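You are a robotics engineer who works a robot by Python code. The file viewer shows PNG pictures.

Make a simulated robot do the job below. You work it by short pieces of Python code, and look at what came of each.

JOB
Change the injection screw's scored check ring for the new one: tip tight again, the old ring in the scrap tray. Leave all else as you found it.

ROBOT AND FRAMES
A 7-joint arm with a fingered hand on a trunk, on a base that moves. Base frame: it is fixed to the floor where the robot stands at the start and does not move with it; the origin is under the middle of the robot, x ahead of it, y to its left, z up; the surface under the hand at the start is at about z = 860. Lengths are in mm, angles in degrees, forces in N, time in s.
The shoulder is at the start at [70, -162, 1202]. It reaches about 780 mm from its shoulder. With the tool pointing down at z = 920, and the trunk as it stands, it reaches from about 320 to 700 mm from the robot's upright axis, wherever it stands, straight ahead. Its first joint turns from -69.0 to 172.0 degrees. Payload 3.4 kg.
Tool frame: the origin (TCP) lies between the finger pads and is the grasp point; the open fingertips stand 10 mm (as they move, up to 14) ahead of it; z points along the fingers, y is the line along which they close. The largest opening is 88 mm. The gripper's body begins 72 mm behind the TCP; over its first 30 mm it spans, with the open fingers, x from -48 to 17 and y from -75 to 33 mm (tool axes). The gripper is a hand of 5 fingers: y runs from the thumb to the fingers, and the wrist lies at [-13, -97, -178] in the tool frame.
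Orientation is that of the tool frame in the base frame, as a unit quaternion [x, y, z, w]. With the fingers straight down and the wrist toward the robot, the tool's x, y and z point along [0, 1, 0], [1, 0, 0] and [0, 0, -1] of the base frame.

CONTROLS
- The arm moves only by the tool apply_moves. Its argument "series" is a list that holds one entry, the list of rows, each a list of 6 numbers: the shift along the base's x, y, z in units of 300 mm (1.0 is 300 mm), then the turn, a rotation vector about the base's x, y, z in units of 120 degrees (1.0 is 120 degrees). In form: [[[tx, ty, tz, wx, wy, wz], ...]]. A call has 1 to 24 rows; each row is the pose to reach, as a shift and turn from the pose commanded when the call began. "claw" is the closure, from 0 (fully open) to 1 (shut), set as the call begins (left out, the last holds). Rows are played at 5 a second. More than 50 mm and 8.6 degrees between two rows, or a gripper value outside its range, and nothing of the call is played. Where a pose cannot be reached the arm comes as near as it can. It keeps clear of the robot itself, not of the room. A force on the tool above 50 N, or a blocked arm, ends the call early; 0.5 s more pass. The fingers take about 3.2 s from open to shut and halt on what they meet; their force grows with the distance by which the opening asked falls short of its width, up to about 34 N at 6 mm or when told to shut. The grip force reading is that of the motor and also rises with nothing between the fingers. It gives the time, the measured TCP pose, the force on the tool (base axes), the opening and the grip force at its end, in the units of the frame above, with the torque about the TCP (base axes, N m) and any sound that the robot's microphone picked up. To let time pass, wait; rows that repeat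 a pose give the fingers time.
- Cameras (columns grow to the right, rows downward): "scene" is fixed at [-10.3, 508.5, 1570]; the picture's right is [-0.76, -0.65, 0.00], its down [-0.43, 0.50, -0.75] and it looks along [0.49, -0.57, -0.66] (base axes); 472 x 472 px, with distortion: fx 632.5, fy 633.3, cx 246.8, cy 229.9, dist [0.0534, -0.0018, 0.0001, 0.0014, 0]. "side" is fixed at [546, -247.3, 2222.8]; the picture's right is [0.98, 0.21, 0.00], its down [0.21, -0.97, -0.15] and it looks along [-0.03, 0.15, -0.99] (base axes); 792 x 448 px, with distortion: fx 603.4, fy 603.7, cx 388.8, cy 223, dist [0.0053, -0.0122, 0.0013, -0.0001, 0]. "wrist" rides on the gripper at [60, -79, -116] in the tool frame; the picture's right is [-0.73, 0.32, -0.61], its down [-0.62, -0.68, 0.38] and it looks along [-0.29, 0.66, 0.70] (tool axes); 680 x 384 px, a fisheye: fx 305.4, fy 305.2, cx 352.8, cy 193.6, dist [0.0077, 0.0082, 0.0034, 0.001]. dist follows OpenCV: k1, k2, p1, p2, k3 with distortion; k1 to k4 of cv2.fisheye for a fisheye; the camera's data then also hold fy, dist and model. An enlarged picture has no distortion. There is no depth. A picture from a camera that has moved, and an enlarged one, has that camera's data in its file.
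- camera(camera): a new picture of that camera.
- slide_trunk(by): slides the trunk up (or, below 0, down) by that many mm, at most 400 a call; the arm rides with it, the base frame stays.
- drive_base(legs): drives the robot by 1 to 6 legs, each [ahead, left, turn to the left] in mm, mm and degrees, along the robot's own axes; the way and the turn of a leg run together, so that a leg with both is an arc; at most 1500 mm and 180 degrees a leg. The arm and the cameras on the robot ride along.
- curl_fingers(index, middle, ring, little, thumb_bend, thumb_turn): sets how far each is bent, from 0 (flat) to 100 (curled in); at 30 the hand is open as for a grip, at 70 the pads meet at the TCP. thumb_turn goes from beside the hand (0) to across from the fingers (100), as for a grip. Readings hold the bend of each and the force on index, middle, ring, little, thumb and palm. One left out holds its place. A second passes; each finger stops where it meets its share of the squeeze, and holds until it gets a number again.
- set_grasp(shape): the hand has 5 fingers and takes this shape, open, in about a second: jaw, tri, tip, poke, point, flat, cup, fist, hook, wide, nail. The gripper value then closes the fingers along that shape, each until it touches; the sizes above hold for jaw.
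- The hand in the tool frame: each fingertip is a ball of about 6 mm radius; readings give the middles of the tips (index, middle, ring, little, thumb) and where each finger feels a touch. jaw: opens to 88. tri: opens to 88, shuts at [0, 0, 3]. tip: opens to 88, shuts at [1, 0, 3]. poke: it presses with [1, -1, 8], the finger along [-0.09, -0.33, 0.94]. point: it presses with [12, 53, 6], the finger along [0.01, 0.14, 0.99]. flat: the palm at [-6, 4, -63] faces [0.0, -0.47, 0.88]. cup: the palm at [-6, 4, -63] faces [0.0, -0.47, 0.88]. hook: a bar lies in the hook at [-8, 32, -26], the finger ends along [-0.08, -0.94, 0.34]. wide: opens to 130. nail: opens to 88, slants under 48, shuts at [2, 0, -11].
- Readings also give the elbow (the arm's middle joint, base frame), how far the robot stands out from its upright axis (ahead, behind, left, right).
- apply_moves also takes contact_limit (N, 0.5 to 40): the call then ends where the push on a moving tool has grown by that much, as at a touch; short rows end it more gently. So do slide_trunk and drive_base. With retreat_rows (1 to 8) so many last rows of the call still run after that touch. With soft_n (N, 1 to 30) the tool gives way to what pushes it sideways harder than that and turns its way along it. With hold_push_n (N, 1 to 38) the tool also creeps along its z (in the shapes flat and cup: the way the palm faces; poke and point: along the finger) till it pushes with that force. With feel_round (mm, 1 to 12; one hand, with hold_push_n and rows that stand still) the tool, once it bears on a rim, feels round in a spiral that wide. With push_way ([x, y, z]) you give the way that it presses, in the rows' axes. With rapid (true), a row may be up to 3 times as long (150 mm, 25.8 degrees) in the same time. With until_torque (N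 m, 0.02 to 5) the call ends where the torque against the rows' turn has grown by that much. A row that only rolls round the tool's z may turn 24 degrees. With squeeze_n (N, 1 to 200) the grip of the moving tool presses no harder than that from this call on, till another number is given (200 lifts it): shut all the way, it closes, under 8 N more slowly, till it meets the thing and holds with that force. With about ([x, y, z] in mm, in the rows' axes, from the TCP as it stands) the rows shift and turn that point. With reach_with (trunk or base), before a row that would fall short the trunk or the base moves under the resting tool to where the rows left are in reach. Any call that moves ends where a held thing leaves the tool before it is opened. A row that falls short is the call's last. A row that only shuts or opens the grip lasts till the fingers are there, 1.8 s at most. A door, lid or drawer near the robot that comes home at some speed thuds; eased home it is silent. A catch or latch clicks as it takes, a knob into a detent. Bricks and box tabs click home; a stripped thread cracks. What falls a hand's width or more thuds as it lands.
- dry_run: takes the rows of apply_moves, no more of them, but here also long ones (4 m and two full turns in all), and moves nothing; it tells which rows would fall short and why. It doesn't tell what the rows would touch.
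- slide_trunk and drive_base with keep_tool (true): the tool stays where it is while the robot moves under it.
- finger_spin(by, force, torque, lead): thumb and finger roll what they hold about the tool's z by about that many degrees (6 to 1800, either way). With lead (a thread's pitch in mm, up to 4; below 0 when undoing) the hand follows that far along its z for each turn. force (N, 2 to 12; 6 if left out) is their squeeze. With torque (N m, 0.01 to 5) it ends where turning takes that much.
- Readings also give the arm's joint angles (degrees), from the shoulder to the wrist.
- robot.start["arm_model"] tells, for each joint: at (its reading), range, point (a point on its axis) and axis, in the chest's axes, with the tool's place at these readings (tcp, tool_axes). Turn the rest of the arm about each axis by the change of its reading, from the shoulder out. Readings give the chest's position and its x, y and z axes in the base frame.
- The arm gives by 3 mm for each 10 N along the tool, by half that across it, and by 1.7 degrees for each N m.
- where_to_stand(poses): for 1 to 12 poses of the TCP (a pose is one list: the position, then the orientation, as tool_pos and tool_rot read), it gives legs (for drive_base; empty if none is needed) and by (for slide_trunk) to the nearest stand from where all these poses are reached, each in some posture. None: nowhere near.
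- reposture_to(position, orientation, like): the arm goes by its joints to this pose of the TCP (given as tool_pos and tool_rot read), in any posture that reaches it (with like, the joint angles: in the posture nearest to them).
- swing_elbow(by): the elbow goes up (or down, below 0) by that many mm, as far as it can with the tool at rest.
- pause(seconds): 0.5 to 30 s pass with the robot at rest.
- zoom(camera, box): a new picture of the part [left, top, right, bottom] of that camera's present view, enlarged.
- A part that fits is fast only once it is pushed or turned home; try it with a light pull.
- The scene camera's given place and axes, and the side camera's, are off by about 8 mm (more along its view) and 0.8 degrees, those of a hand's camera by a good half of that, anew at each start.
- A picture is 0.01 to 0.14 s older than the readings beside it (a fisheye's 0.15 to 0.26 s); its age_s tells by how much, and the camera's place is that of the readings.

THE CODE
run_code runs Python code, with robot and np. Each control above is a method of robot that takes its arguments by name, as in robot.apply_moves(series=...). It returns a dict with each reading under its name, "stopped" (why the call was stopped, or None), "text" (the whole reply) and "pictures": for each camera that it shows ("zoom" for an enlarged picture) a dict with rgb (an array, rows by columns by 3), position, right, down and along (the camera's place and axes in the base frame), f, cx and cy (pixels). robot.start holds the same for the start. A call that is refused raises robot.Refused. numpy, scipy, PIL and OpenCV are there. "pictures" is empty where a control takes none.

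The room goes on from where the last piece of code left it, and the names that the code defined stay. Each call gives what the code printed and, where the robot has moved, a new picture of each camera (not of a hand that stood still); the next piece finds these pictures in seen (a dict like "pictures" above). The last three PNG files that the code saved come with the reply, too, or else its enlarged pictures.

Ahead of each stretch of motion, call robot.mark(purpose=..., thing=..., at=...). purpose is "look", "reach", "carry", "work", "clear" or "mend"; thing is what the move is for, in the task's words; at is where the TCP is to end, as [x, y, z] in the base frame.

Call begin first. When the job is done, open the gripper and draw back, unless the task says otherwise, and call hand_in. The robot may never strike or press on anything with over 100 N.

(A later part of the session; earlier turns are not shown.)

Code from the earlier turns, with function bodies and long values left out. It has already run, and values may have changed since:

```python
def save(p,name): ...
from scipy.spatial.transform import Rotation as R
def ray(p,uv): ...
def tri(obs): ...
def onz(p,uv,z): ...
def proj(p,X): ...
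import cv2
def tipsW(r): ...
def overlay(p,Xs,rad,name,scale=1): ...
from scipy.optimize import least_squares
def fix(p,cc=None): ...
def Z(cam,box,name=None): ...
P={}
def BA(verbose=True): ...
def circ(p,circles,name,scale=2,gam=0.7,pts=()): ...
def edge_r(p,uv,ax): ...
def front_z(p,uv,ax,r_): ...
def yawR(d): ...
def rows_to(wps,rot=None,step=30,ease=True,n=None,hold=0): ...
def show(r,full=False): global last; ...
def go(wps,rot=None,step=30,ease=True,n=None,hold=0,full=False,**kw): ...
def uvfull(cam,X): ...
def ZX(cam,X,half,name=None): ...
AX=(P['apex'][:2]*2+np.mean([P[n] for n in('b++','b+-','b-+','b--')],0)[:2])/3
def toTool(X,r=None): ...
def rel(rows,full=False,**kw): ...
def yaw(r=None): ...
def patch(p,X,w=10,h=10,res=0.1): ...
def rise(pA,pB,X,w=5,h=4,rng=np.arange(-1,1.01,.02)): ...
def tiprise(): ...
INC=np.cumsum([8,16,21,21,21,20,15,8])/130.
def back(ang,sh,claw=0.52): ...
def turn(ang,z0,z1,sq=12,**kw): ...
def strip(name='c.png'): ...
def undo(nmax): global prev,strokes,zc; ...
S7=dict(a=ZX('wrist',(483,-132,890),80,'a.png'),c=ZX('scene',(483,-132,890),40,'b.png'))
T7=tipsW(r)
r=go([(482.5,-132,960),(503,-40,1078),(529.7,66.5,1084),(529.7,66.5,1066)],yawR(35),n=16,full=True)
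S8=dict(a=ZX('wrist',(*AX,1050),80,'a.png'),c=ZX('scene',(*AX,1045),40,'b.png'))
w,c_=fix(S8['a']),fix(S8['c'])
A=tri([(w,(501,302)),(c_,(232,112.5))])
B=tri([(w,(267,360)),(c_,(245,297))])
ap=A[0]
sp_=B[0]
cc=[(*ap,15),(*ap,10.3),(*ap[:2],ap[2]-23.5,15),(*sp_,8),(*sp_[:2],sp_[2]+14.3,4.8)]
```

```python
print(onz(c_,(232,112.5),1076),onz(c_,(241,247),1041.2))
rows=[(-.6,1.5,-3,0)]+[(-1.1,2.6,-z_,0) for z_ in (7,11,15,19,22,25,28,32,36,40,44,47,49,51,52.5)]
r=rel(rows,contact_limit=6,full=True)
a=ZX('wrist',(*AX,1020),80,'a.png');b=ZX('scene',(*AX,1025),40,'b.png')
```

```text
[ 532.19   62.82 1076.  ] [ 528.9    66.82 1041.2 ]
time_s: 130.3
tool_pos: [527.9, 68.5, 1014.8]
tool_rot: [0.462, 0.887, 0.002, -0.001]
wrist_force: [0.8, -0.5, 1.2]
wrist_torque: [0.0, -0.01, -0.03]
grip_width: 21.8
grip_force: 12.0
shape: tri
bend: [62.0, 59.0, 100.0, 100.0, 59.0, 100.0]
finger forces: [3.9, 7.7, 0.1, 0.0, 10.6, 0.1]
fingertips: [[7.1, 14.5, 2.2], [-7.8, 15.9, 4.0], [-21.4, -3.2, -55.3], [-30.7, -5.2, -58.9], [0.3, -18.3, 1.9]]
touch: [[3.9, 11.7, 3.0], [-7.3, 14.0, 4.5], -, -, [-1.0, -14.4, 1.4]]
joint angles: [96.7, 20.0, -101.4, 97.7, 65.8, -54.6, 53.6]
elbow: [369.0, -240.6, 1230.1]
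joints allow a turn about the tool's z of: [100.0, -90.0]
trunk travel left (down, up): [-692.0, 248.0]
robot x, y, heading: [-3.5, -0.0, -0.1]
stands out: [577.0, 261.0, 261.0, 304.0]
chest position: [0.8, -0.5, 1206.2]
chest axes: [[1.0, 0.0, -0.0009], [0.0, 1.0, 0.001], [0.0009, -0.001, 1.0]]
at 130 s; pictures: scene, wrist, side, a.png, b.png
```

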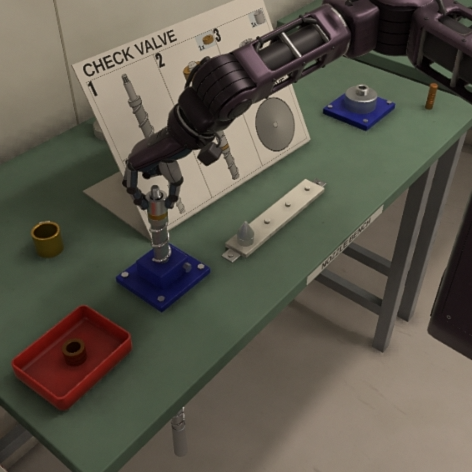

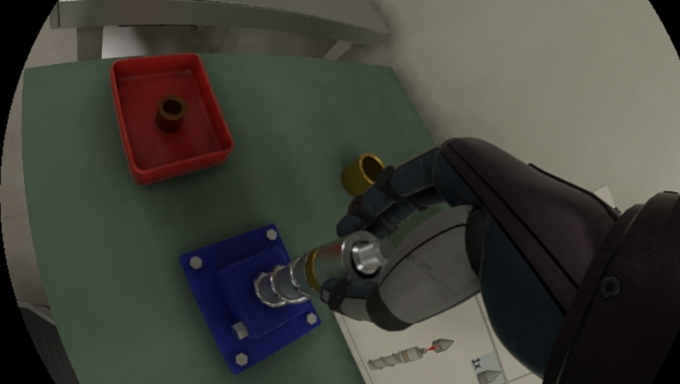

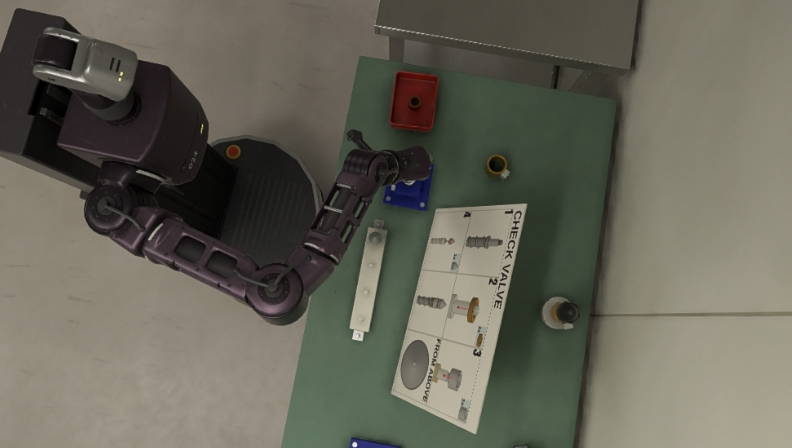

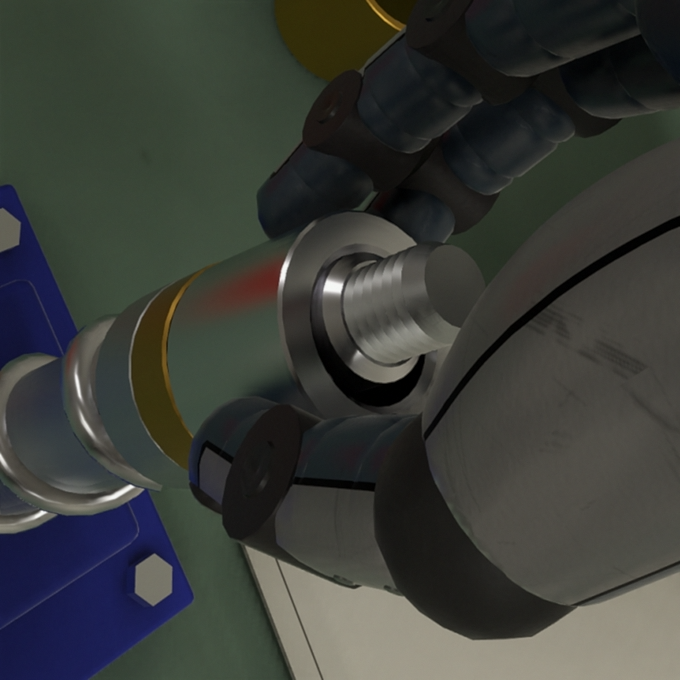

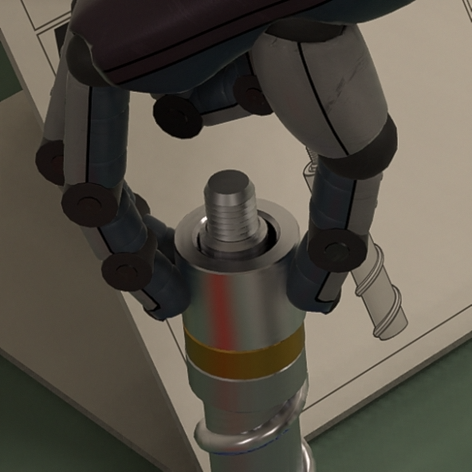

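```python
robot.mark(purpose='clear',thing='new check ring',at=[529,67,1065])
r=rel([(0,0,0,0),(0,0,6,0),(0,0,24,0),(0,0,48,0)],claw=0.48)
robot.mark(purpose='reach',thing='screw tip',at=[484,-75,882])
r=go([(522,45,1072),(490,-55,1040),(484.2,-74.9,950),(484.2,-74.9,883.5)],yawR(5),n=15,full=True)
S9=dict(a=ZX('wrist',(484,-75,890),80,'a.png'),c=ZX('scene',(484,-75,890),40,'b.png'),s=ZX('scene',(*AX,1025),35,'c.png'));T9=tipsW(r)
circ(S9['a'],[],'a.png',1,pts=T9[[0,1,4]]);circ(S9['c'],[],'b.png',1.5,pts=T9[[0,1,4]])
```

```text
{'stopped': None, 'time_s': 132.4, 'tool_pos': [528.0, 68.3, 1060.7], 'tool_rot': [0.462, 0.887, 0.001, -0.001], 'wrist_force': [0.1, 0.3, 0.4], 'wrist_torque': [-0.01, 0.01, 0.01], 'grip_width': 45.8, 'grip_force': 0.1, 'finger forces': [0.1, 0.1, 0.0, 0.0, 0.0, 0.1]}
time_s: 135.7
tool_pos: [484.2, -76.3, 883.2]
tool_rot: [0.674, 0.739, -0.001, 0.001]
wrist_force: [-0.4, -0.2, 0.2]
wrist_torque: [-0.01, 0.0, -0.04]
grip_width: 45.8
grip_force: 0.1
shape: tri
bend: [49.0, 49.0, 95.0, 97.0, 49.0, 100.0]
finger forces: [0.1, 0.0, 0.0, 0.0, 0.0, 0.0]
fingertips: [[8.2, 29.0, 2.7], [-7.4, 28.9, 3.9], [-21.1, -6.2, -47.3], [-30.8, -7.1, -52.4], [-1.0, -29.9, 1.8]]
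joint angles: [81.6, 38.2, -110.1, 115.2, 32.8, -66.3, 91.2]
elbow: [326.5, -330.3, 1160.5]
joints allow a turn about the tool's z of: [120.0, -50.0]
trunk travel left (down, up): [-692.0, 248.0]
robot x, y, heading: [-3.5, -0.0, -0.1]
stands out: [542.0, 261.0, 261.0, 402.0]
chest position: [-0.0, -1.2, 1206.0]
chest axes: [[1.0, 0.0, -0.0009], [0.0, 1.0, 0.0015], [0.0009, -0.0015, 1.0]]
at 136 s; pictures: scene, wrist, side, c.png, a.png, b.png
```

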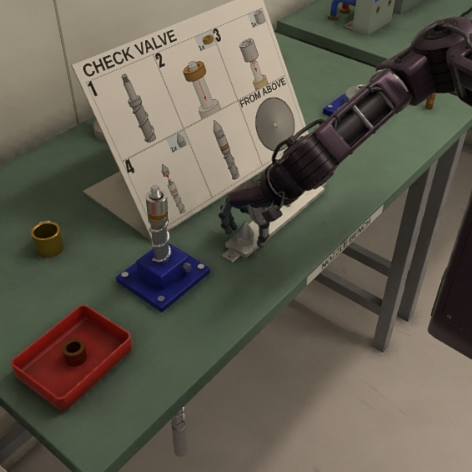

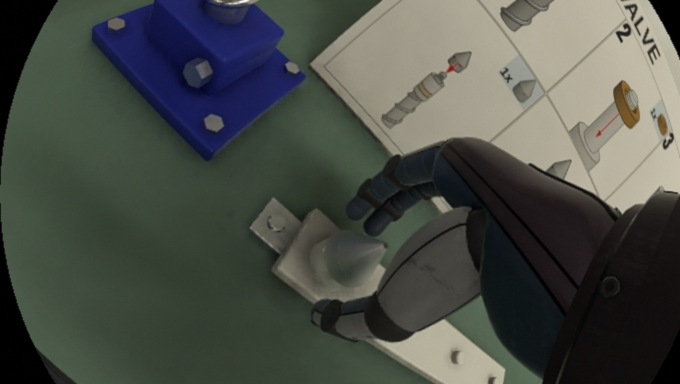

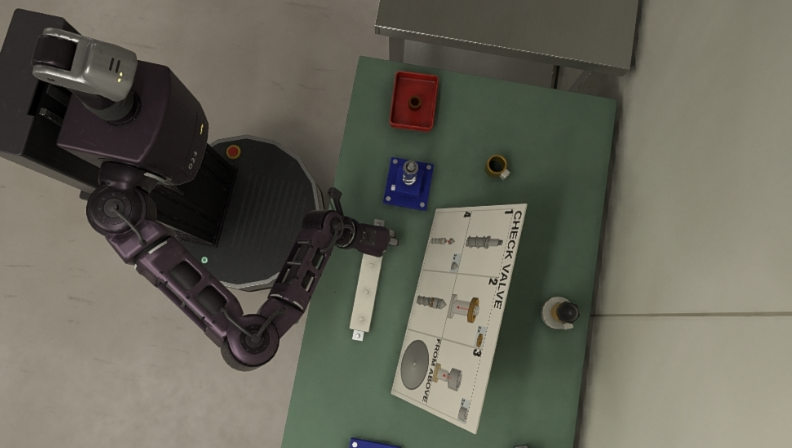

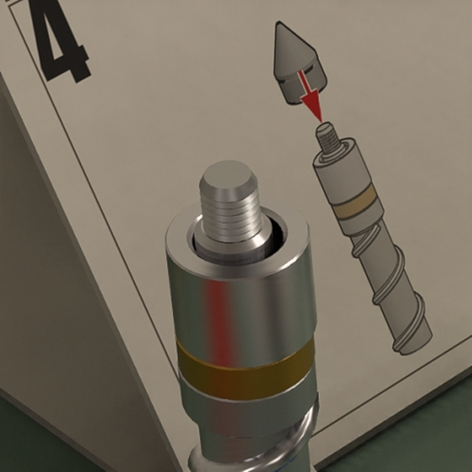

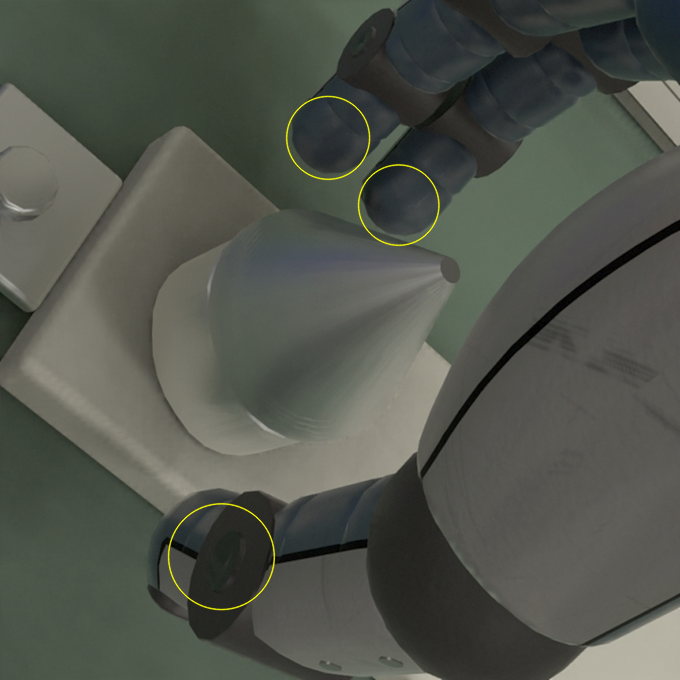

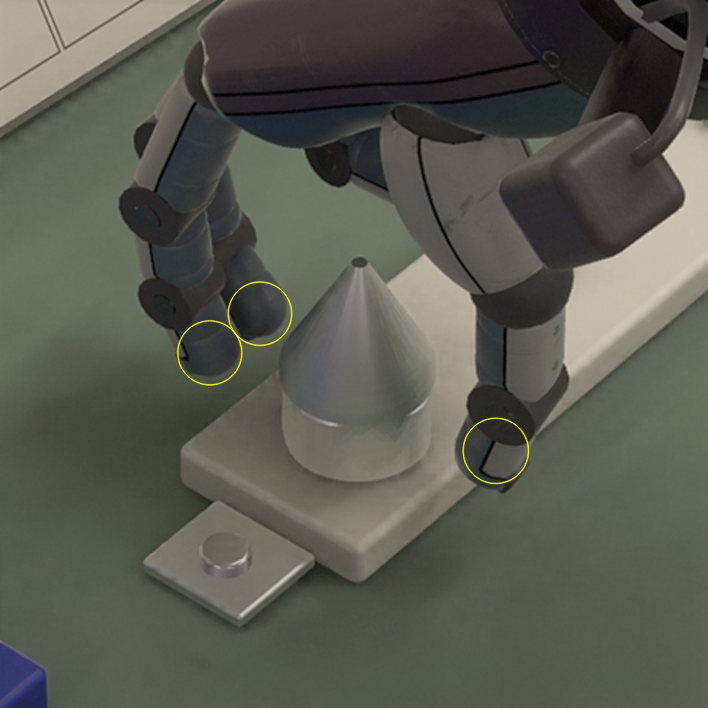

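```python
robot.mark(purpose='carry',thing='screw tip',at=[530,66,1046])
r=rel([(0.2,0.8,-0.7,0)]*6,claw=1,squeeze_n=12);print(r['fingertips'])
r=go([(484.4,-75.3,960),(500,-45,1072),(529.7,65.8,1080),(529.7,65.8,1060)],yawR(100),n=19,full=True)
S10=dict(a=ZX('wrist',(*AX,1052),80,'a.png'),c=ZX('scene',(*AX,1055),40,'b.png'));r10=r
```

```text
{'stopped': None, 'time_s': 137.4, 'tool_pos': [484.5, -74.5, 884.0], 'tool_rot': [0.674, 0.739, -0.001, 0.001], 'wrist_force': [0.8, 0.2, 0.1], 'wrist_torque': [-0.02, -0.01, 0.01], 'grip_width': 22.2, 'grip_force': 8.8, 'finger forces': [3.1, 4.6, 0.0, 0.0, 6.8, 0.0]}
mean force: [0.59, -0.1, 0.48]
touch: [[4.7, 12.1, 2.8], [-5.9, 13.3, 4.4], -, -, [0.1, -14.1, 1.8]]
[[7.0, 15.7, 2.8], [-8.0, 16.6, 3.5], [-21.3, -6.4, -49.4], [-30.1, -6.2, -53.7], [-0.1, -19.2, 1.4]]
time_s: 141.7
tool_pos: [530.7, 65.2, 1060.5]
tool_rot: [-0.086, 0.996, 0.0, 0.001]
wrist_force: [0.2, 0.7, -1.1]
wrist_torque: [0.0, 0.02, 0.03]
grip_width: 21.7
grip_force: 11.7
shape: tri
bend: [62.0, 61.0, 100.0, 100.0, 59.0, 100.0]
finger forces: [4.6, 7.5, 0.0, 0.0, 10.8, 0.0]
fingertips: [[6.8, 15.5, 2.9], [-6.9, 16.5, 3.0], [-20.3, -4.0, -54.7], [-30.5, -4.7, -59.6], [-0.1, -19.2, 1.4]]
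touch: [[5.3, 11.7, 3.2], [-5.8, 12.8, 2.8], -, -, [0.3, -14.5, 2.1]]
joint angles: [95.1, 15.2, -92.3, 67.3, 123.6, -67.0, -53.5]
elbow: [373.5, -213.7, 1231.5]
joints allow a turn about the tool's z of: [160.0, -20.0]
trunk travel left (down, up): [-692.0, 248.0]
robot x, y, heading: [-3.5, -0.0, -0.1]
stands out: [612.0, 261.0, 261.0, 282.0]
chest position: [1.4, -1.2, 1206.4]
chest axes: [[1.0, 0.0, -0.0014], [0.0, 1.0, 0.0008], [0.0014, -0.0008, 1.0]]
at 142 s; pictures: scene, wrist, side, a.png, b.png
```

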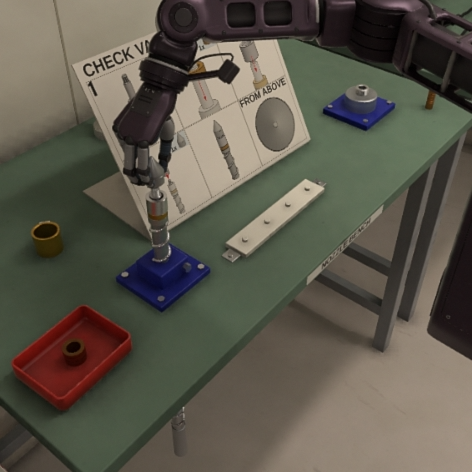

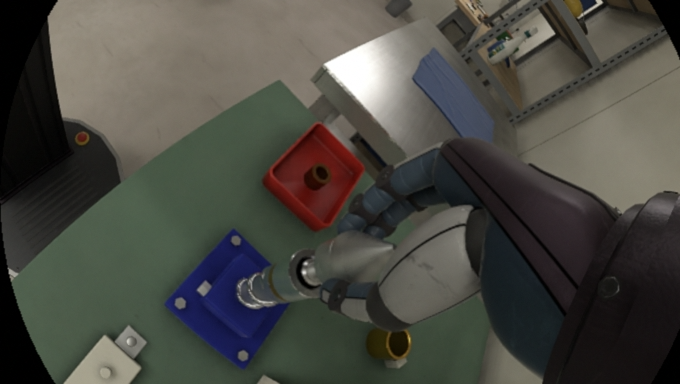

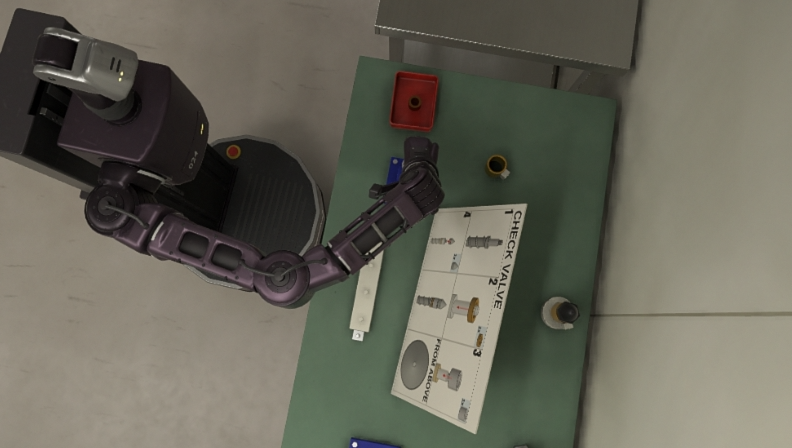

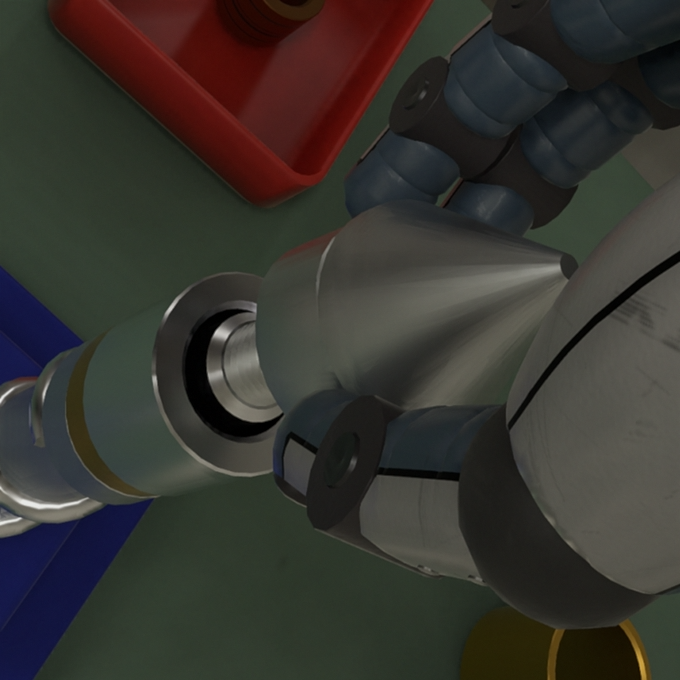

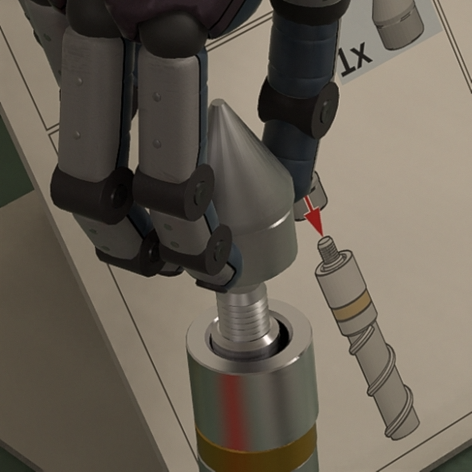

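```python
w,c_=fix(S10['a']),fix(S10['c'])
def cpts(c0,ax,r_,n=360):
    ax=ax/np.linalg.norm(ax);u=np.cross(ax,[0,1,0]);u/=np.linalg.norm(u);v=np.cross(ax,u);t=np.linspace(0,2*np.pi,n)
    return c0+r_*(np.cos(t)[:,None]*u+np.sin(t)[:,None]*v)
def projN(q,X):
    V=X-q['position'];d_=V@q['along'];return np.stack([q['cx']+q['f']*(V@q['right'])/d_,q['cy']+q['f']*(V@q['down'])/d_],1)
def cd(q,C,pts):
    U=projN(q,C).astype(np.float32).reshape(-1,1,2);return [cv2.pointPolygonTest(U,(float(a),float(b)),True) for a,b in pts]
def res(x):
    ap=x[:3];ax=np.array([x[3],x[4],1.]);ax/=np.linalg.norm(ax)
    E=cpts(ap-27.5*ax,ax,14.5);Bt=cpts(ap-41*ax,ax,14.3)
    return np.concatenate([(proj(w,ap)-(569,266))/2,proj(c_,ap)-(219,102),np.array(cd(w,Bt,[(256,322),(262,283),(259,360),(270,392)]))/2,np.array(cd(w,E,[(318,290),(323,254),(333,238),(321,330)]))/2,
      cd(c_,Bt,[(297,250),(285,271),(265,285),(243,292)]),cd(c_,E,[(292,205),(284,219),(265,229),(245,234)])])
A=tri([(w,(569,266)),(c_,(219,102))]);print(A)
o=least_squares(res,[*A[0],0,0],diff_step=None,x_scale=[1,1,1,.02,.02],jac=lambda x:np.stack([(res(x+e_)-res(x-e_))/2/e_.sum() for e_ in np.diag([.05,.05,.05,.002,.002])],1))
ap=o.x[:3];ax=np.array([*o.x[3:],1]);ax/=np.linalg.norm(ax);print('apex',ap,'tilt',np.degrees(o.x[3:]),'bottom',ap-41*ax,o.fun)
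def res2(x):
    C=cpts(x,np.array([0,0,1.]),7.9)
    return np.concatenate([np.array(cd(w,C,[(206,362),(216,329),(243,311),(217,399),(255,422)]))/2,cd(c_,C,[(210,336),(280,331),(246,352),(222,348),(268,346)])])
o2=least_squares(res2,[*AX,1027],jac=lambda x:np.stack([(res2(x+e_)-res2(x-e_))/.1 for e_ in np.eye(3)*.05],1));print('shaft',o2.x,o2.fun)
cc=[(*ap,1.5),(*(ap-27.5*ax),14.5),(*(ap-41*ax),14.3),(*o2.x,7.9)]
circ(S10['a'],cc,'a.png',1.4,gam=.6);circ(S10['c'],cc,'b.png',2,gam=.6)
```

```text
(array([ 532.86,   65.33, 1090.38]), [0.8, 0.8])
apex [ 533.32   65.7  1089.7 ] tilt [ 4.01 -1.85] bottom [ 530.46   67.01 1048.83] [-3.67  0.39 -4.79 -0.1   1.9   2.8  -0.23 -2.35  3.13  2.4   3.72  2.59
 -2.09 -1.7  -3.96 -5.15 -2.23 -2.25  0.35  2.19]
shaft [ 530.84   65.87 1025.09] [ 2.09  1.52 -0.65  1.26 -1.33 -0.53 -2.76 -0.26  0.12 -1.47]
at 142 s; pictures: a.png, b.png
```

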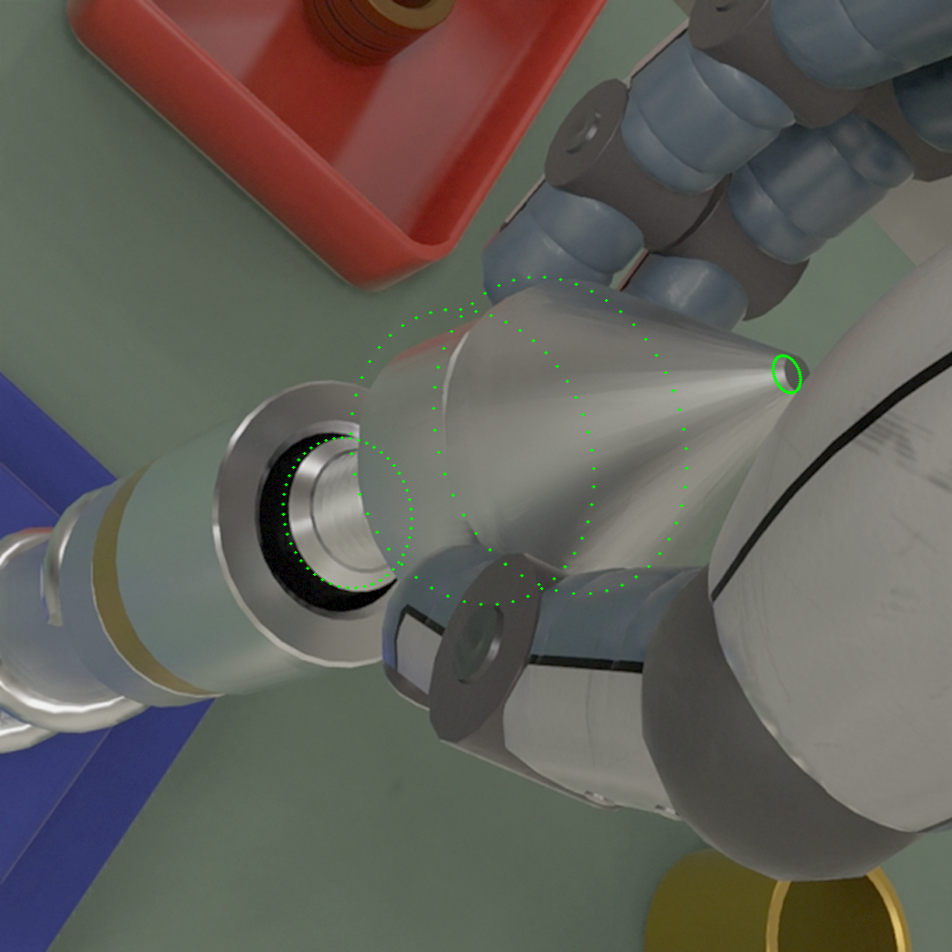

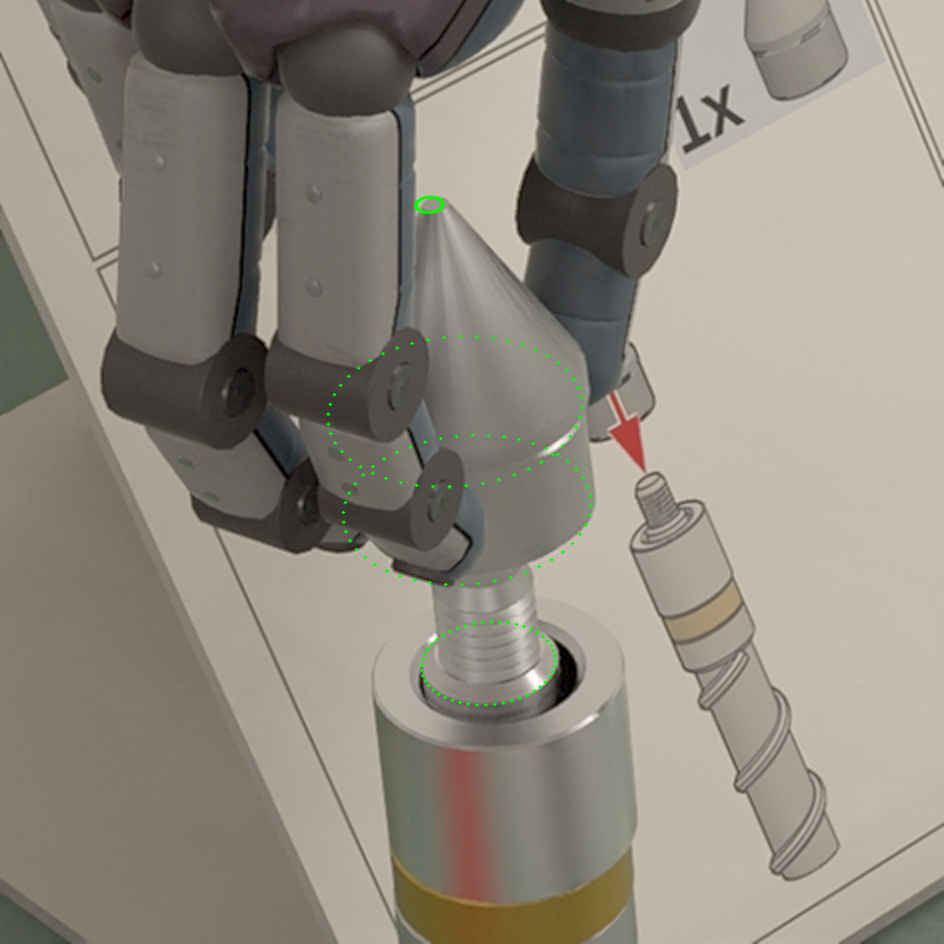

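```python
UP=np.array([0,0,1.])
def resJ(x):
    w2=dict(w);w2['position']=w['position']+x[5:8]
    ap=x[:3];ax=np.array([x[3],x[4],1.]);ax/=np.linalg.norm(ax)
    E=cpts(ap-x[10]*ax,ax,x[12]);Bt=cpts(ap-x[11]*ax,ax,x[12]-.1);C=cpts(np.array([x[8],x[9],1027]),UP,7.9)
    return np.concatenate([(proj(w2,ap)-(569,266))/2,proj(c_,ap)-(219,102),np.array(cd(w2,Bt,[(256,322),(262,283),(259,360),(270,392)]))/2,np.array(cd(w2,E,[(318,290),(323,254),(333,238),(321,330)]))/2,
      cd(c_,Bt,[(297,250),(285,271),(265,283),(243,289)]),cd(c_,E,[(292,205),(284,219),(265,229),(245,234)]),
      np.array(cd(w2,C,[(206,362),(216,329),(243,311),(217,399),(255,422)]))/2,cd(c_,C,[(210,336),(280,331),(246,352),(222,348),(268,346)]),
      x[5:8]/2,(x[10:13]-[27.5,41,14.4])/[.4,.4,.2]])
st=np.diag([.05]*3+[.002]*2+[.05]*8)
o=least_squares(resJ,[*A[0],0,0,0,0,0,*AX,27.5,41,14.4],jac=lambda x:np.stack([(resJ(x+e_)-resJ(x-e_))/2/e_.sum() for e_ in st],1))
x=o.x;ap=x[:3];ax=np.array([*x[3:5],1]);ax/=np.linalg.norm(ax);sd=np.sqrt(np.diag(np.linalg.inv(o.jac.T@o.jac)))
print('apex',ap,'tilt',np.degrees(x[3:5]),np.degrees(sd[3:5]),'bottom',ap-x[11]*ax,'shaft',x[8:10],x[5:8],x[10:],o.fun)
```

```text
apex [ 530.55   66.5  1091.45] tilt [ 1.99 -1.51] [0.59 0.53] bottom [ 529.12   67.59 1050.1 ] shaft [528.59  67.33] [-1.98  2.55 -0.94] [27.09 41.39 14.46] [-0.14  0.1   0.25 -0.2   0.88  0.38  0.04 -0.82  0.16 -1.04  0.09  0.26
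  0.08  0.41 -0.32 -0.93 -0.1  -1.29  0.44  1.57  0.08 -0.04 -0.6  -0.17
 -0.61 -1.6  -1.29  0.42  0.06 -0.26 -0.99  1.27 -0.47 -1.02  0.98  0.32]
at 142 s; pictures: none, as the robot has not moved
```

```python
rows=[]
for z_,u in ((2.5,.5),(5,1),(7.5,1),(9.5,1),(11.5,1),(13,1),(14.3,1),(15.5,1)):
    rows.append([-.5*u/300,-.3*u/300,-z_/300,-1.2*u/120,-1.6*u/120,0.])
r=show(robot.apply_moves(series=[rows],contact_limit=4,about=[0,0,-10.5]),True)
a=ZX('wrist',(*AX,1045),80,'a.png');strip()
```

```text
time_s: 143.5
tool_pos: [530.1, 65.8, 1047.8]
tool_rot: [-0.086, 0.996, -0.009, 0.014]
wrist_force: [3.2, 0.9, 1.3]
wrist_torque: [0.02, 0.02, -0.02]
grip_width: 20.9
grip_force: 12.4
shape: tri
bend: [62.0, 62.0, 100.0, 100.0, 59.0, 100.0]
finger forces: [3.2, 8.5, 0.1, 0.0, 11.4, 0.0]
fingertips: [[8.1, 14.7, 3.7], [-7.5, 14.6, 3.4], [-21.2, -3.4, -55.2], [-30.5, -4.7, -59.6], [-0.1, -19.2, 1.4]]
touch: [[5.8, 12.3, 3.6], [-6.2, 12.7, 3.9], -, -, [0.0, -15.7, 1.6]]
joint angles: [94.3, 15.7, -93.2, 69.8, 121.1, -64.5, -52.5]
elbow: [373.1, -217.4, 1228.1]
joints allow a turn about the tool's z of: [160.0, -20.0]
trunk travel left (down, up): [-692.0, 248.0]
robot x, y, heading: [-3.5, -0.0, -0.1]
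stands out: [605.0, 261.0, 261.0, 285.0]
chest position: [1.8, -1.2, 1206.5]
chest axes: [[1.0, 0.0, -0.0017], [0.0, 1.0, 0.0008], [0.0017, -0.0008, 1.0]]
rise 7.0
at 144 s; pictures: scene, wrist, side, a.png, c.png
```

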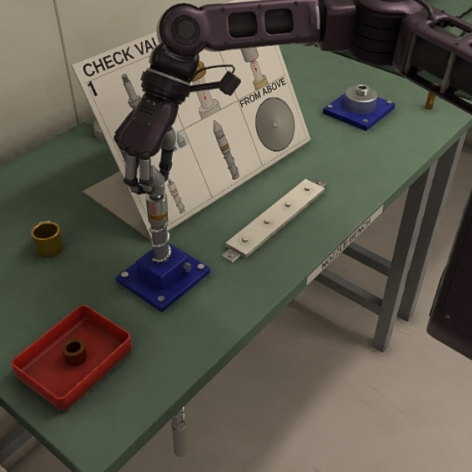

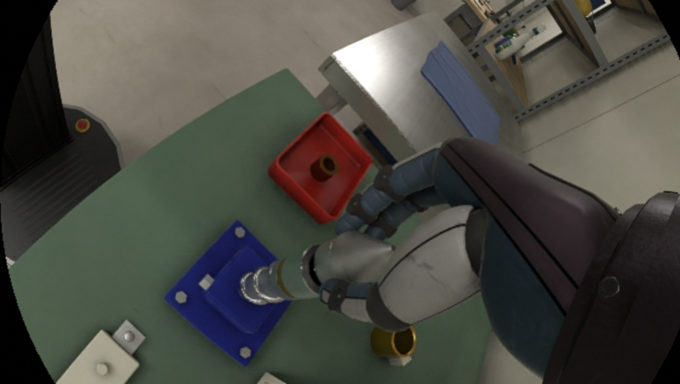

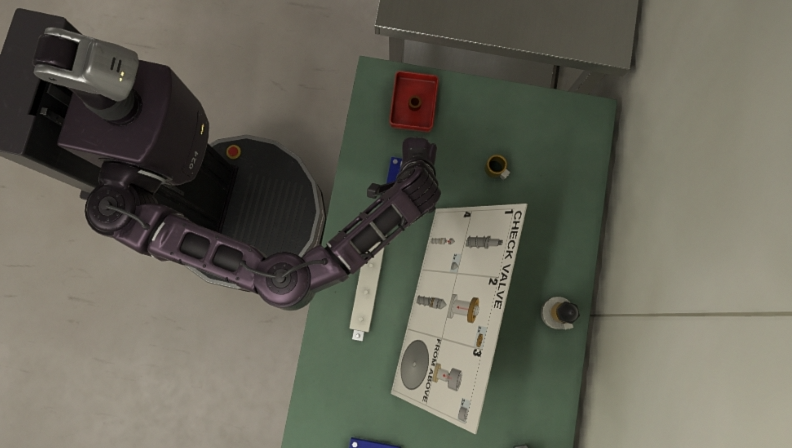

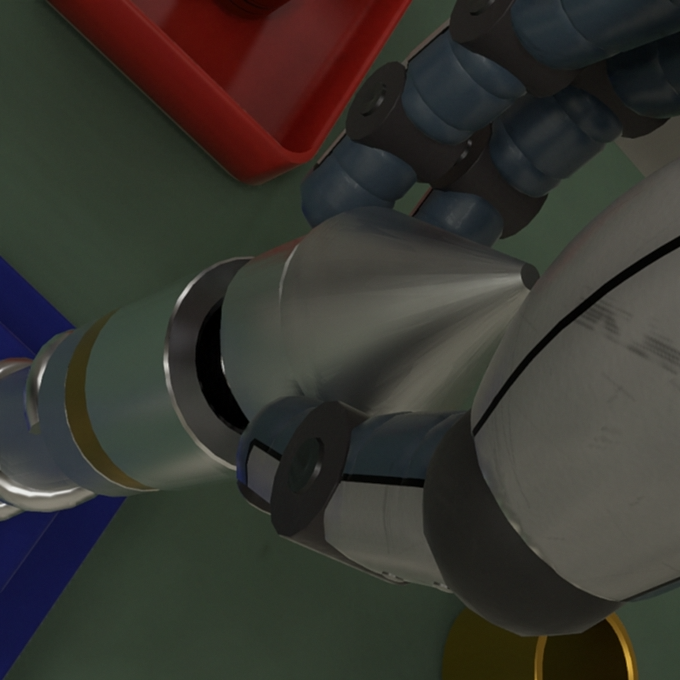

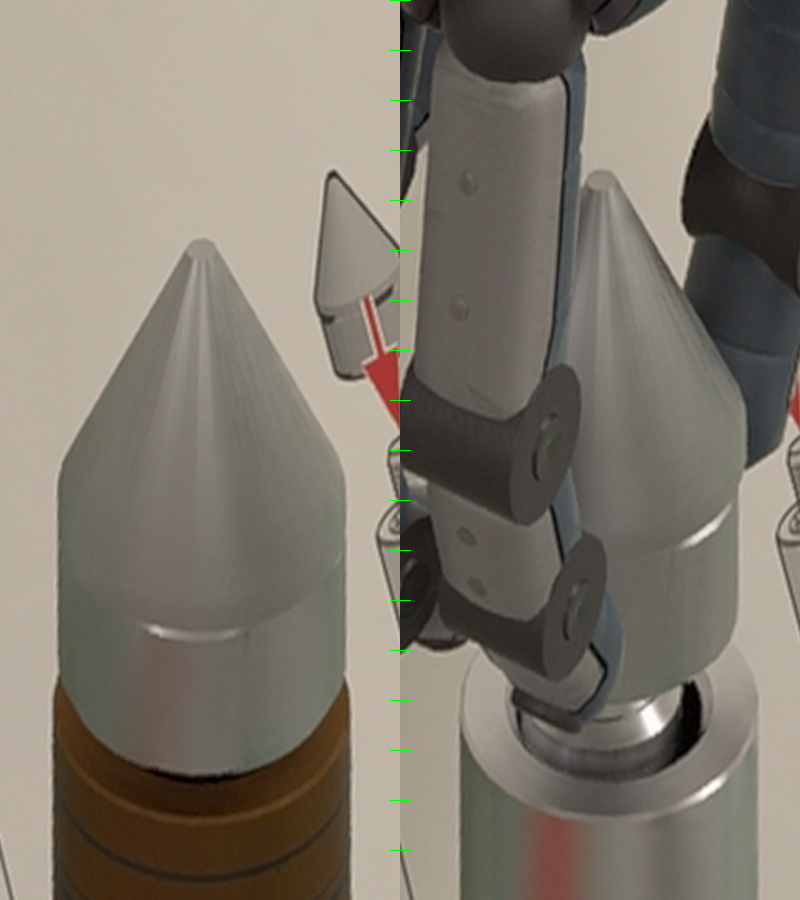

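```python
robot.mark(purpose='work',thing='screw tip',at=[530,66,1039])
n=16
r=rel([(0.4*min(1,k/3),0.3*min(1,k/3),-0.8*min(1,k/2)-0.9*k/n,-125*k/n) for k in range(1,n+1)],full=True,until_torque=0.2)
strip()
```

```text
time_s: 147.1
tool_pos: [532.6, 66.0, 1045.0]
tool_rot: [0.844, 0.535, -0.016, -0.004]
wrist_force: [1.8, 0.9, 3.6]
wrist_torque: [-0.01, -0.09, 0.05]
grip_width: 22.0
grip_force: 12.0
shape: tri
bend: [61.0, 61.0, 100.0, 100.0, 58.0, 100.0]
finger forces: [5.6, 7.7, 0.1, 0.0, 10.9, 0.0]
fingertips: [[8.3, 15.9, 2.6], [-7.8, 16.5, 3.4], [-21.2, -3.4, -55.2], [-30.5, -4.7, -59.6], [1.7, -17.9, 2.3]]
touch: [[5.5, 12.5, 2.9], [-5.7, 13.2, 4.3], -, -, [1.3, -13.7, 2.1]]
joint angles: [115.6, -1.6, -119.7, 86.9, 84.2, -75.7, 112.0]
elbow: [355.3, -128.6, 1328.8]
joints allow a turn about the tool's z of: [30.0, -140.0]
trunk travel left (down, up): [-692.0, 248.0]
robot x, y, heading: [-3.5, -0.0, -0.1]
stands out: [575.0, 261.0, 261.0, 261.0]
chest position: [2.2, -1.2, 1205.5]
chest axes: [[1.0, -0.0001, -0.0011], [0.0001, 1.0, 0.0004], [0.0011, -0.0004, 1.0]]
rise -2.1
at 147 s; pictures: scene, wrist, side, c.png
```

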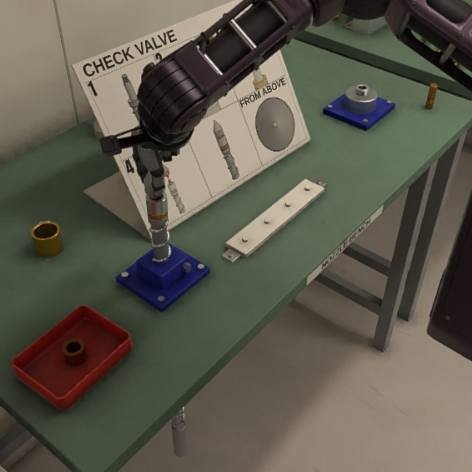

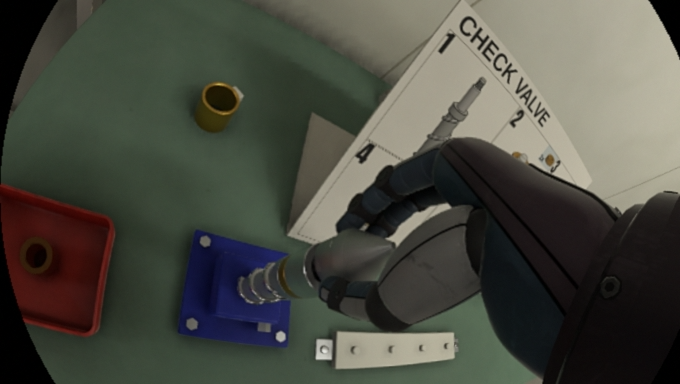

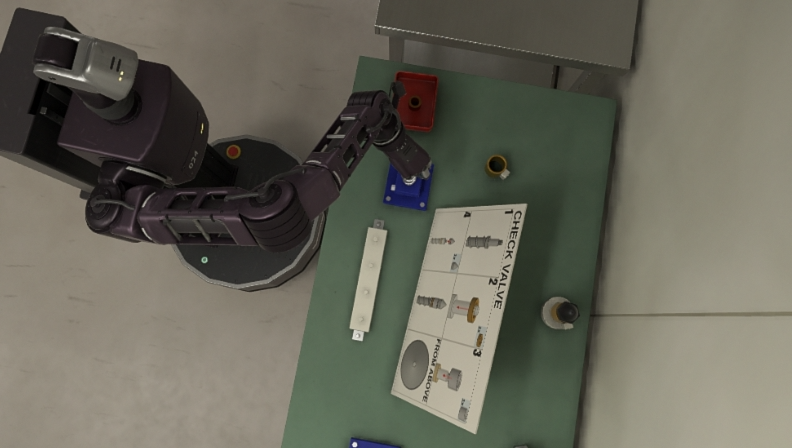

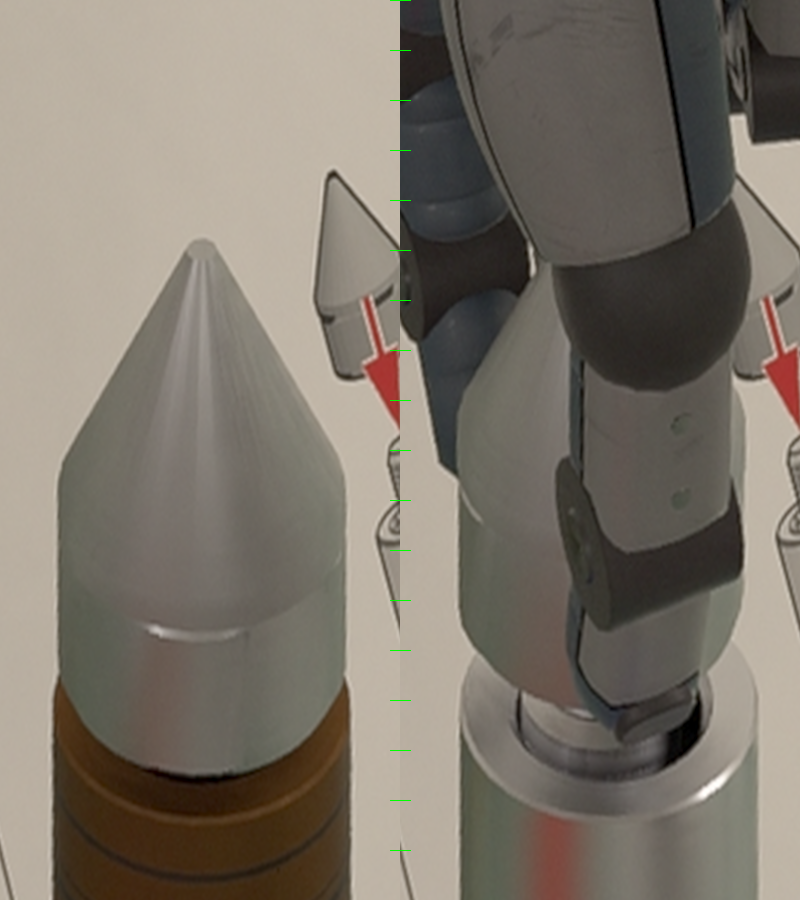

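```python
Rt=R.from_rotvec(R.from_euler('z',-125,degrees=True).apply(np.radians([-1.2,-1.6,0])))
rows=[[0.]*6]+[[-.4/300,0.1/300,0.8/300]+[float(v) for v in np.degrees((R.from_euler('z',130*u,degrees=True)*Rt.inv()).as_rotvec())/120] for u in INC]
r=show(robot.apply_moves(series=[rows],claw=0.52));zc=1045.1
prev=strip()
```

```text
{'stopped': None, 'time_s': 151.1, 'tool_pos': [528.0, 65.4, 1042.6], 'tool_rot': [-0.129, 0.992, 0.004, -0.002], 'wrist_force': [0.2, 0.2, 0.2], 'wrist_torque': [-0.03, 0.0, -0.01], 'grip_width': 42.4, 'grip_force': 0.1, 'finger forces': [0.0, 0.0, 0.1, 0.1, 0.0, 0.1]}
rise 6.4
at 151 s; pictures: scene, wrist, side, c.png
```

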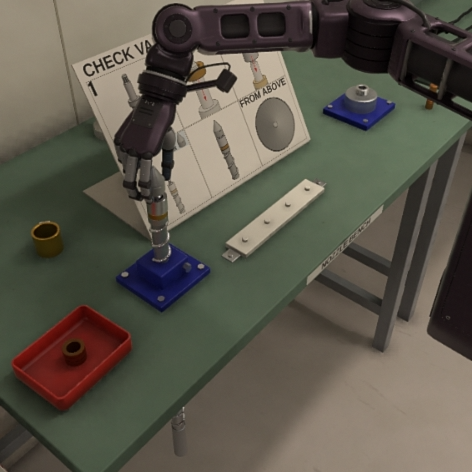

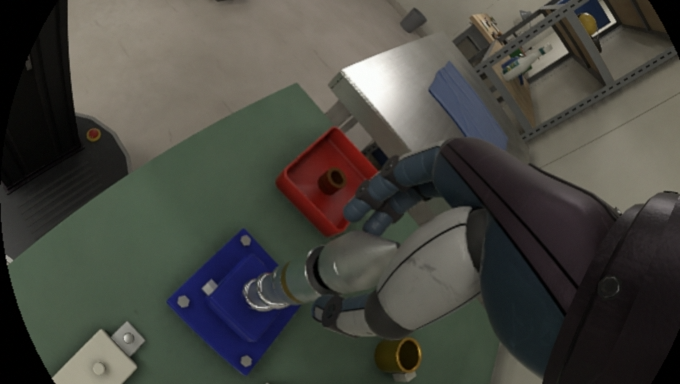

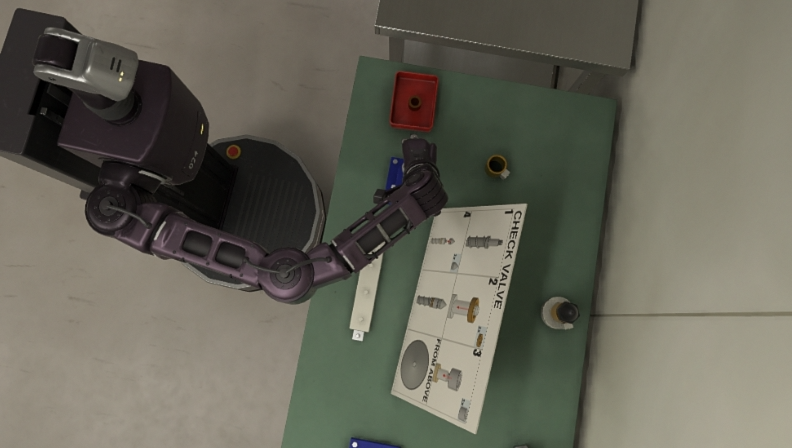

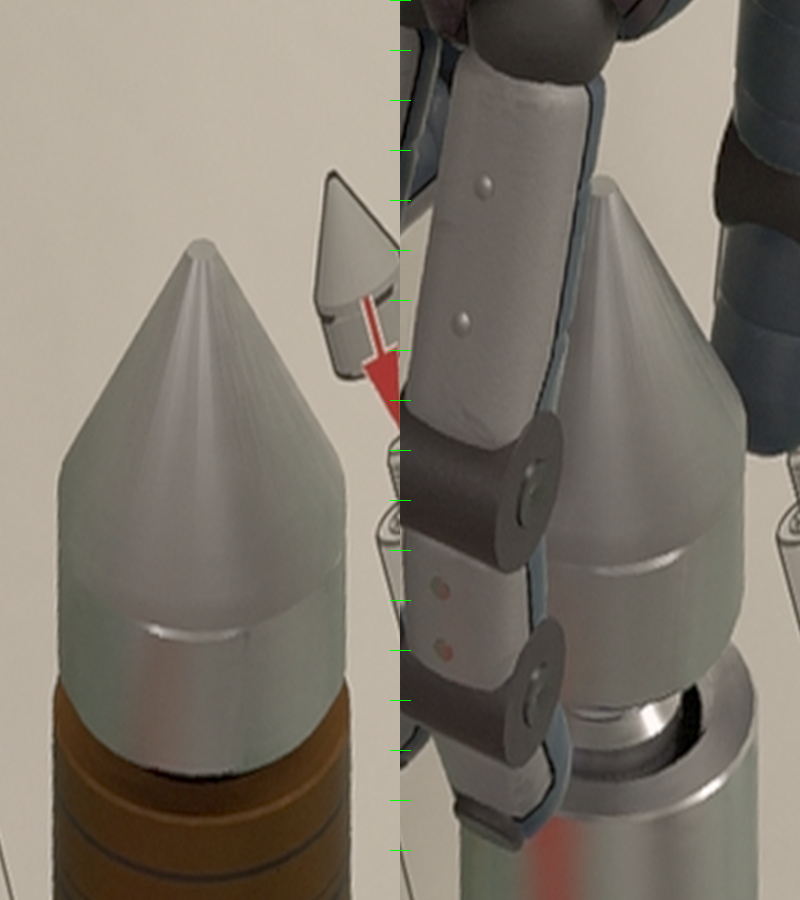

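```python
def doup(nmax,first=None):
    global prev
    for k in range(nmax):
        if first is not None and k==0:
            f_=np.array(first);rows=[(*f_,0)]*4+[(*(f_+[0,0,-.4]),-136*u) for u in INC[:-1]]+[(*(f_+[0,0,-.66]),-136)]
            r=rel(rows,claw=1,squeeze_n=12,until_torque=0.25);print(r['fingertips'],round(yaw(),1))
        else: r=turn(-136,-0.4,-0.66,until_torque=0.25)
        if r['stopped']: break
        r=back(136,(0,0,0))
        h_=strip();d_=prev-h_;prev=h_
        if r['stopped'] or abs(d_-0.65)>0.3 or h_<0.85: break
doup(4,first=(0.8,0.2,1.2))
```

```text
{'stopped': None, 'time_s': 154.1, 'tool_pos': [530.7, 66.5, 1045.1], 'tool_rot': [0.871, 0.491, 0.0, -0.001], 'wrist_force': [2.5, 1.8, -0.2], 'wrist_torque': [-0.02, -0.02, 0.03], 'grip_width': 20.2, 'grip_force': 12.1, 'finger forces': [6.6, 5.5, 0.0, 0.0, 10.6, 0.0]}
touch: [[6.2, 11.9, 3.1], [-5.9, 14.7, 2.5], -, -, [-0.9, -14.2, 2.1]]
[[7.3, 15.5, 3.0], [-8.6, 16.8, 3.1], [-21.0, -4.3, -55.2], [-31.0, -4.9, -58.6], [-1.2, -17.8, 1.5]] -31.2
{'stopped': None, 'time_s': 157.2, 'tool_pos': [529.7, 66.9, 1043.0], 'tool_rot': [-0.13, 0.991, 0.004, -0.002], 'wrist_force': [-0.2, -0.6, -0.2], 'wrist_torque': [0.02, -0.01, -0.01], 'grip_width': 42.8, 'grip_force': 0.1, 'finger forces': [0.0, 0.0, 0.1, 0.0, 0.1, 0.0]}
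rise 5.7
{'stopped': None, 'time_s': 160.6, 'tool_pos': [531.4, 67.0, 1045.3], 'tool_rot': [0.872, 0.49, 0.0, 0.002], 'wrist_force': [2.2, -0.1, 0.4], 'wrist_torque': [-0.01, 0.0, 0.0], 'grip_width': 21.3, 'grip_force': 11.9, 'finger forces': [5.8, 7.0, 0.2, 0.0, 9.7, 0.0]}
touch: [[5.9, 11.7, 3.2], [-6.4, 13.4, 3.8], -, -, [-0.6, -15.2, 1.9]]
[[7.3, 15.2, 2.9], [-6.9, 15.7, 3.7], [-21.4, -4.7, -54.6], [-31.0, -4.4, -58.7], [0.1, -19.1, 2.8]] -31.3
{'stopped': None, 'time_s': 163.6, 'tool_pos': [529.5, 66.8, 1043.0], 'tool_rot': [-0.132, 0.991, 0.002, 0.0], 'wrist_force': [-0.9, -0.3, -0.5], 'wrist_torque': [-0.02, 0.05, -0.02], 'grip_width': 43.0, 'grip_force': 0.2, 'finger forces': [0.0, 0.0, 0.1, 0.0, 0.0, 0.1]}
rise 5.2
{'stopped': None, 'time_s': 167.0, 'tool_pos': [531.5, 65.3, 1041.9], 'tool_rot': [0.871, 0.491, 0.002, -0.001], 'wrist_force': [0.8, -0.2, 1.6], 'wrist_torque': [0.02, -0.03, 0.01], 'grip_width': 21.2, 'grip_force': 12.1, 'finger forces': [6.9, 6.3, 0.0, 0.0, 10.7, 0.1]}
touch: [[5.8, 12.2, 3.6], [-6.2, 12.4, 3.9], -, -, [-1.5, -14.7, 2.0]]
[[7.8, 15.2, 3.6], [-8.1, 16.3, 3.0], [-21.1, -3.7, -54.9], [-30.1, -5.4, -58.4], [-1.2, -17.6, 1.8]] -31.2
{'stopped': None, 'time_s': 170.6, 'tool_pos': [530.2, 66.2, 1042.6], 'tool_rot': [-0.13, 0.992, 0.0, -0.001], 'wrist_force': [0.6, -0.3, 0.3], 'wrist_torque': [-0.03, 0.0, 0.02], 'grip_width': 42.2, 'grip_force': 0.1, 'finger forces': [0.0, 0.1, 0.0, 0.0, 0.0, 0.0]}
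rise 4.5
{'stopped': None, 'time_s': 173.9, 'tool_pos': [530.9, 66.4, 1042.8], 'tool_rot': [0.872, 0.489, 0.004, 0.003], 'wrist_force': [3.2, 0.7, 0.0], 'wrist_torque': [-0.02, -0.03, 0.01], 'grip_width': 20.4, 'grip_force': 11.5, 'finger forces': [6.3, 6.6, 0.0, 0.0, 9.8, 0.0]}
touch: [[7.1, 12.0, 3.4], [-5.8, 13.7, 3.3], -, -, [0.0, -14.1, 1.6]]
[[8.1, 14.6, 4.5], [-7.2, 15.1, 2.7], [-21.0, -4.6, -55.3], [-30.8, -4.6, -59.7], [-0.1, -17.7, 1.7]] -31.4
{'stopped': None, 'time_s': 176.8, 'tool_pos': [530.4, 66.8, 1043.0], 'tool_rot': [-0.129, 0.992, 0.002, 0.001], 'wrist_force': [0.2, -0.6, -0.9], 'wrist_torque': [-0.01, 0.0, 0.02], 'grip_width': 42.6, 'grip_force': 0.1, 'finger forces': [0.0, 0.0, 0.0, 0.0, 0.1, 0.1]}
rise 3.8
at 177 s; pictures: scene, wrist, side, c.png
```

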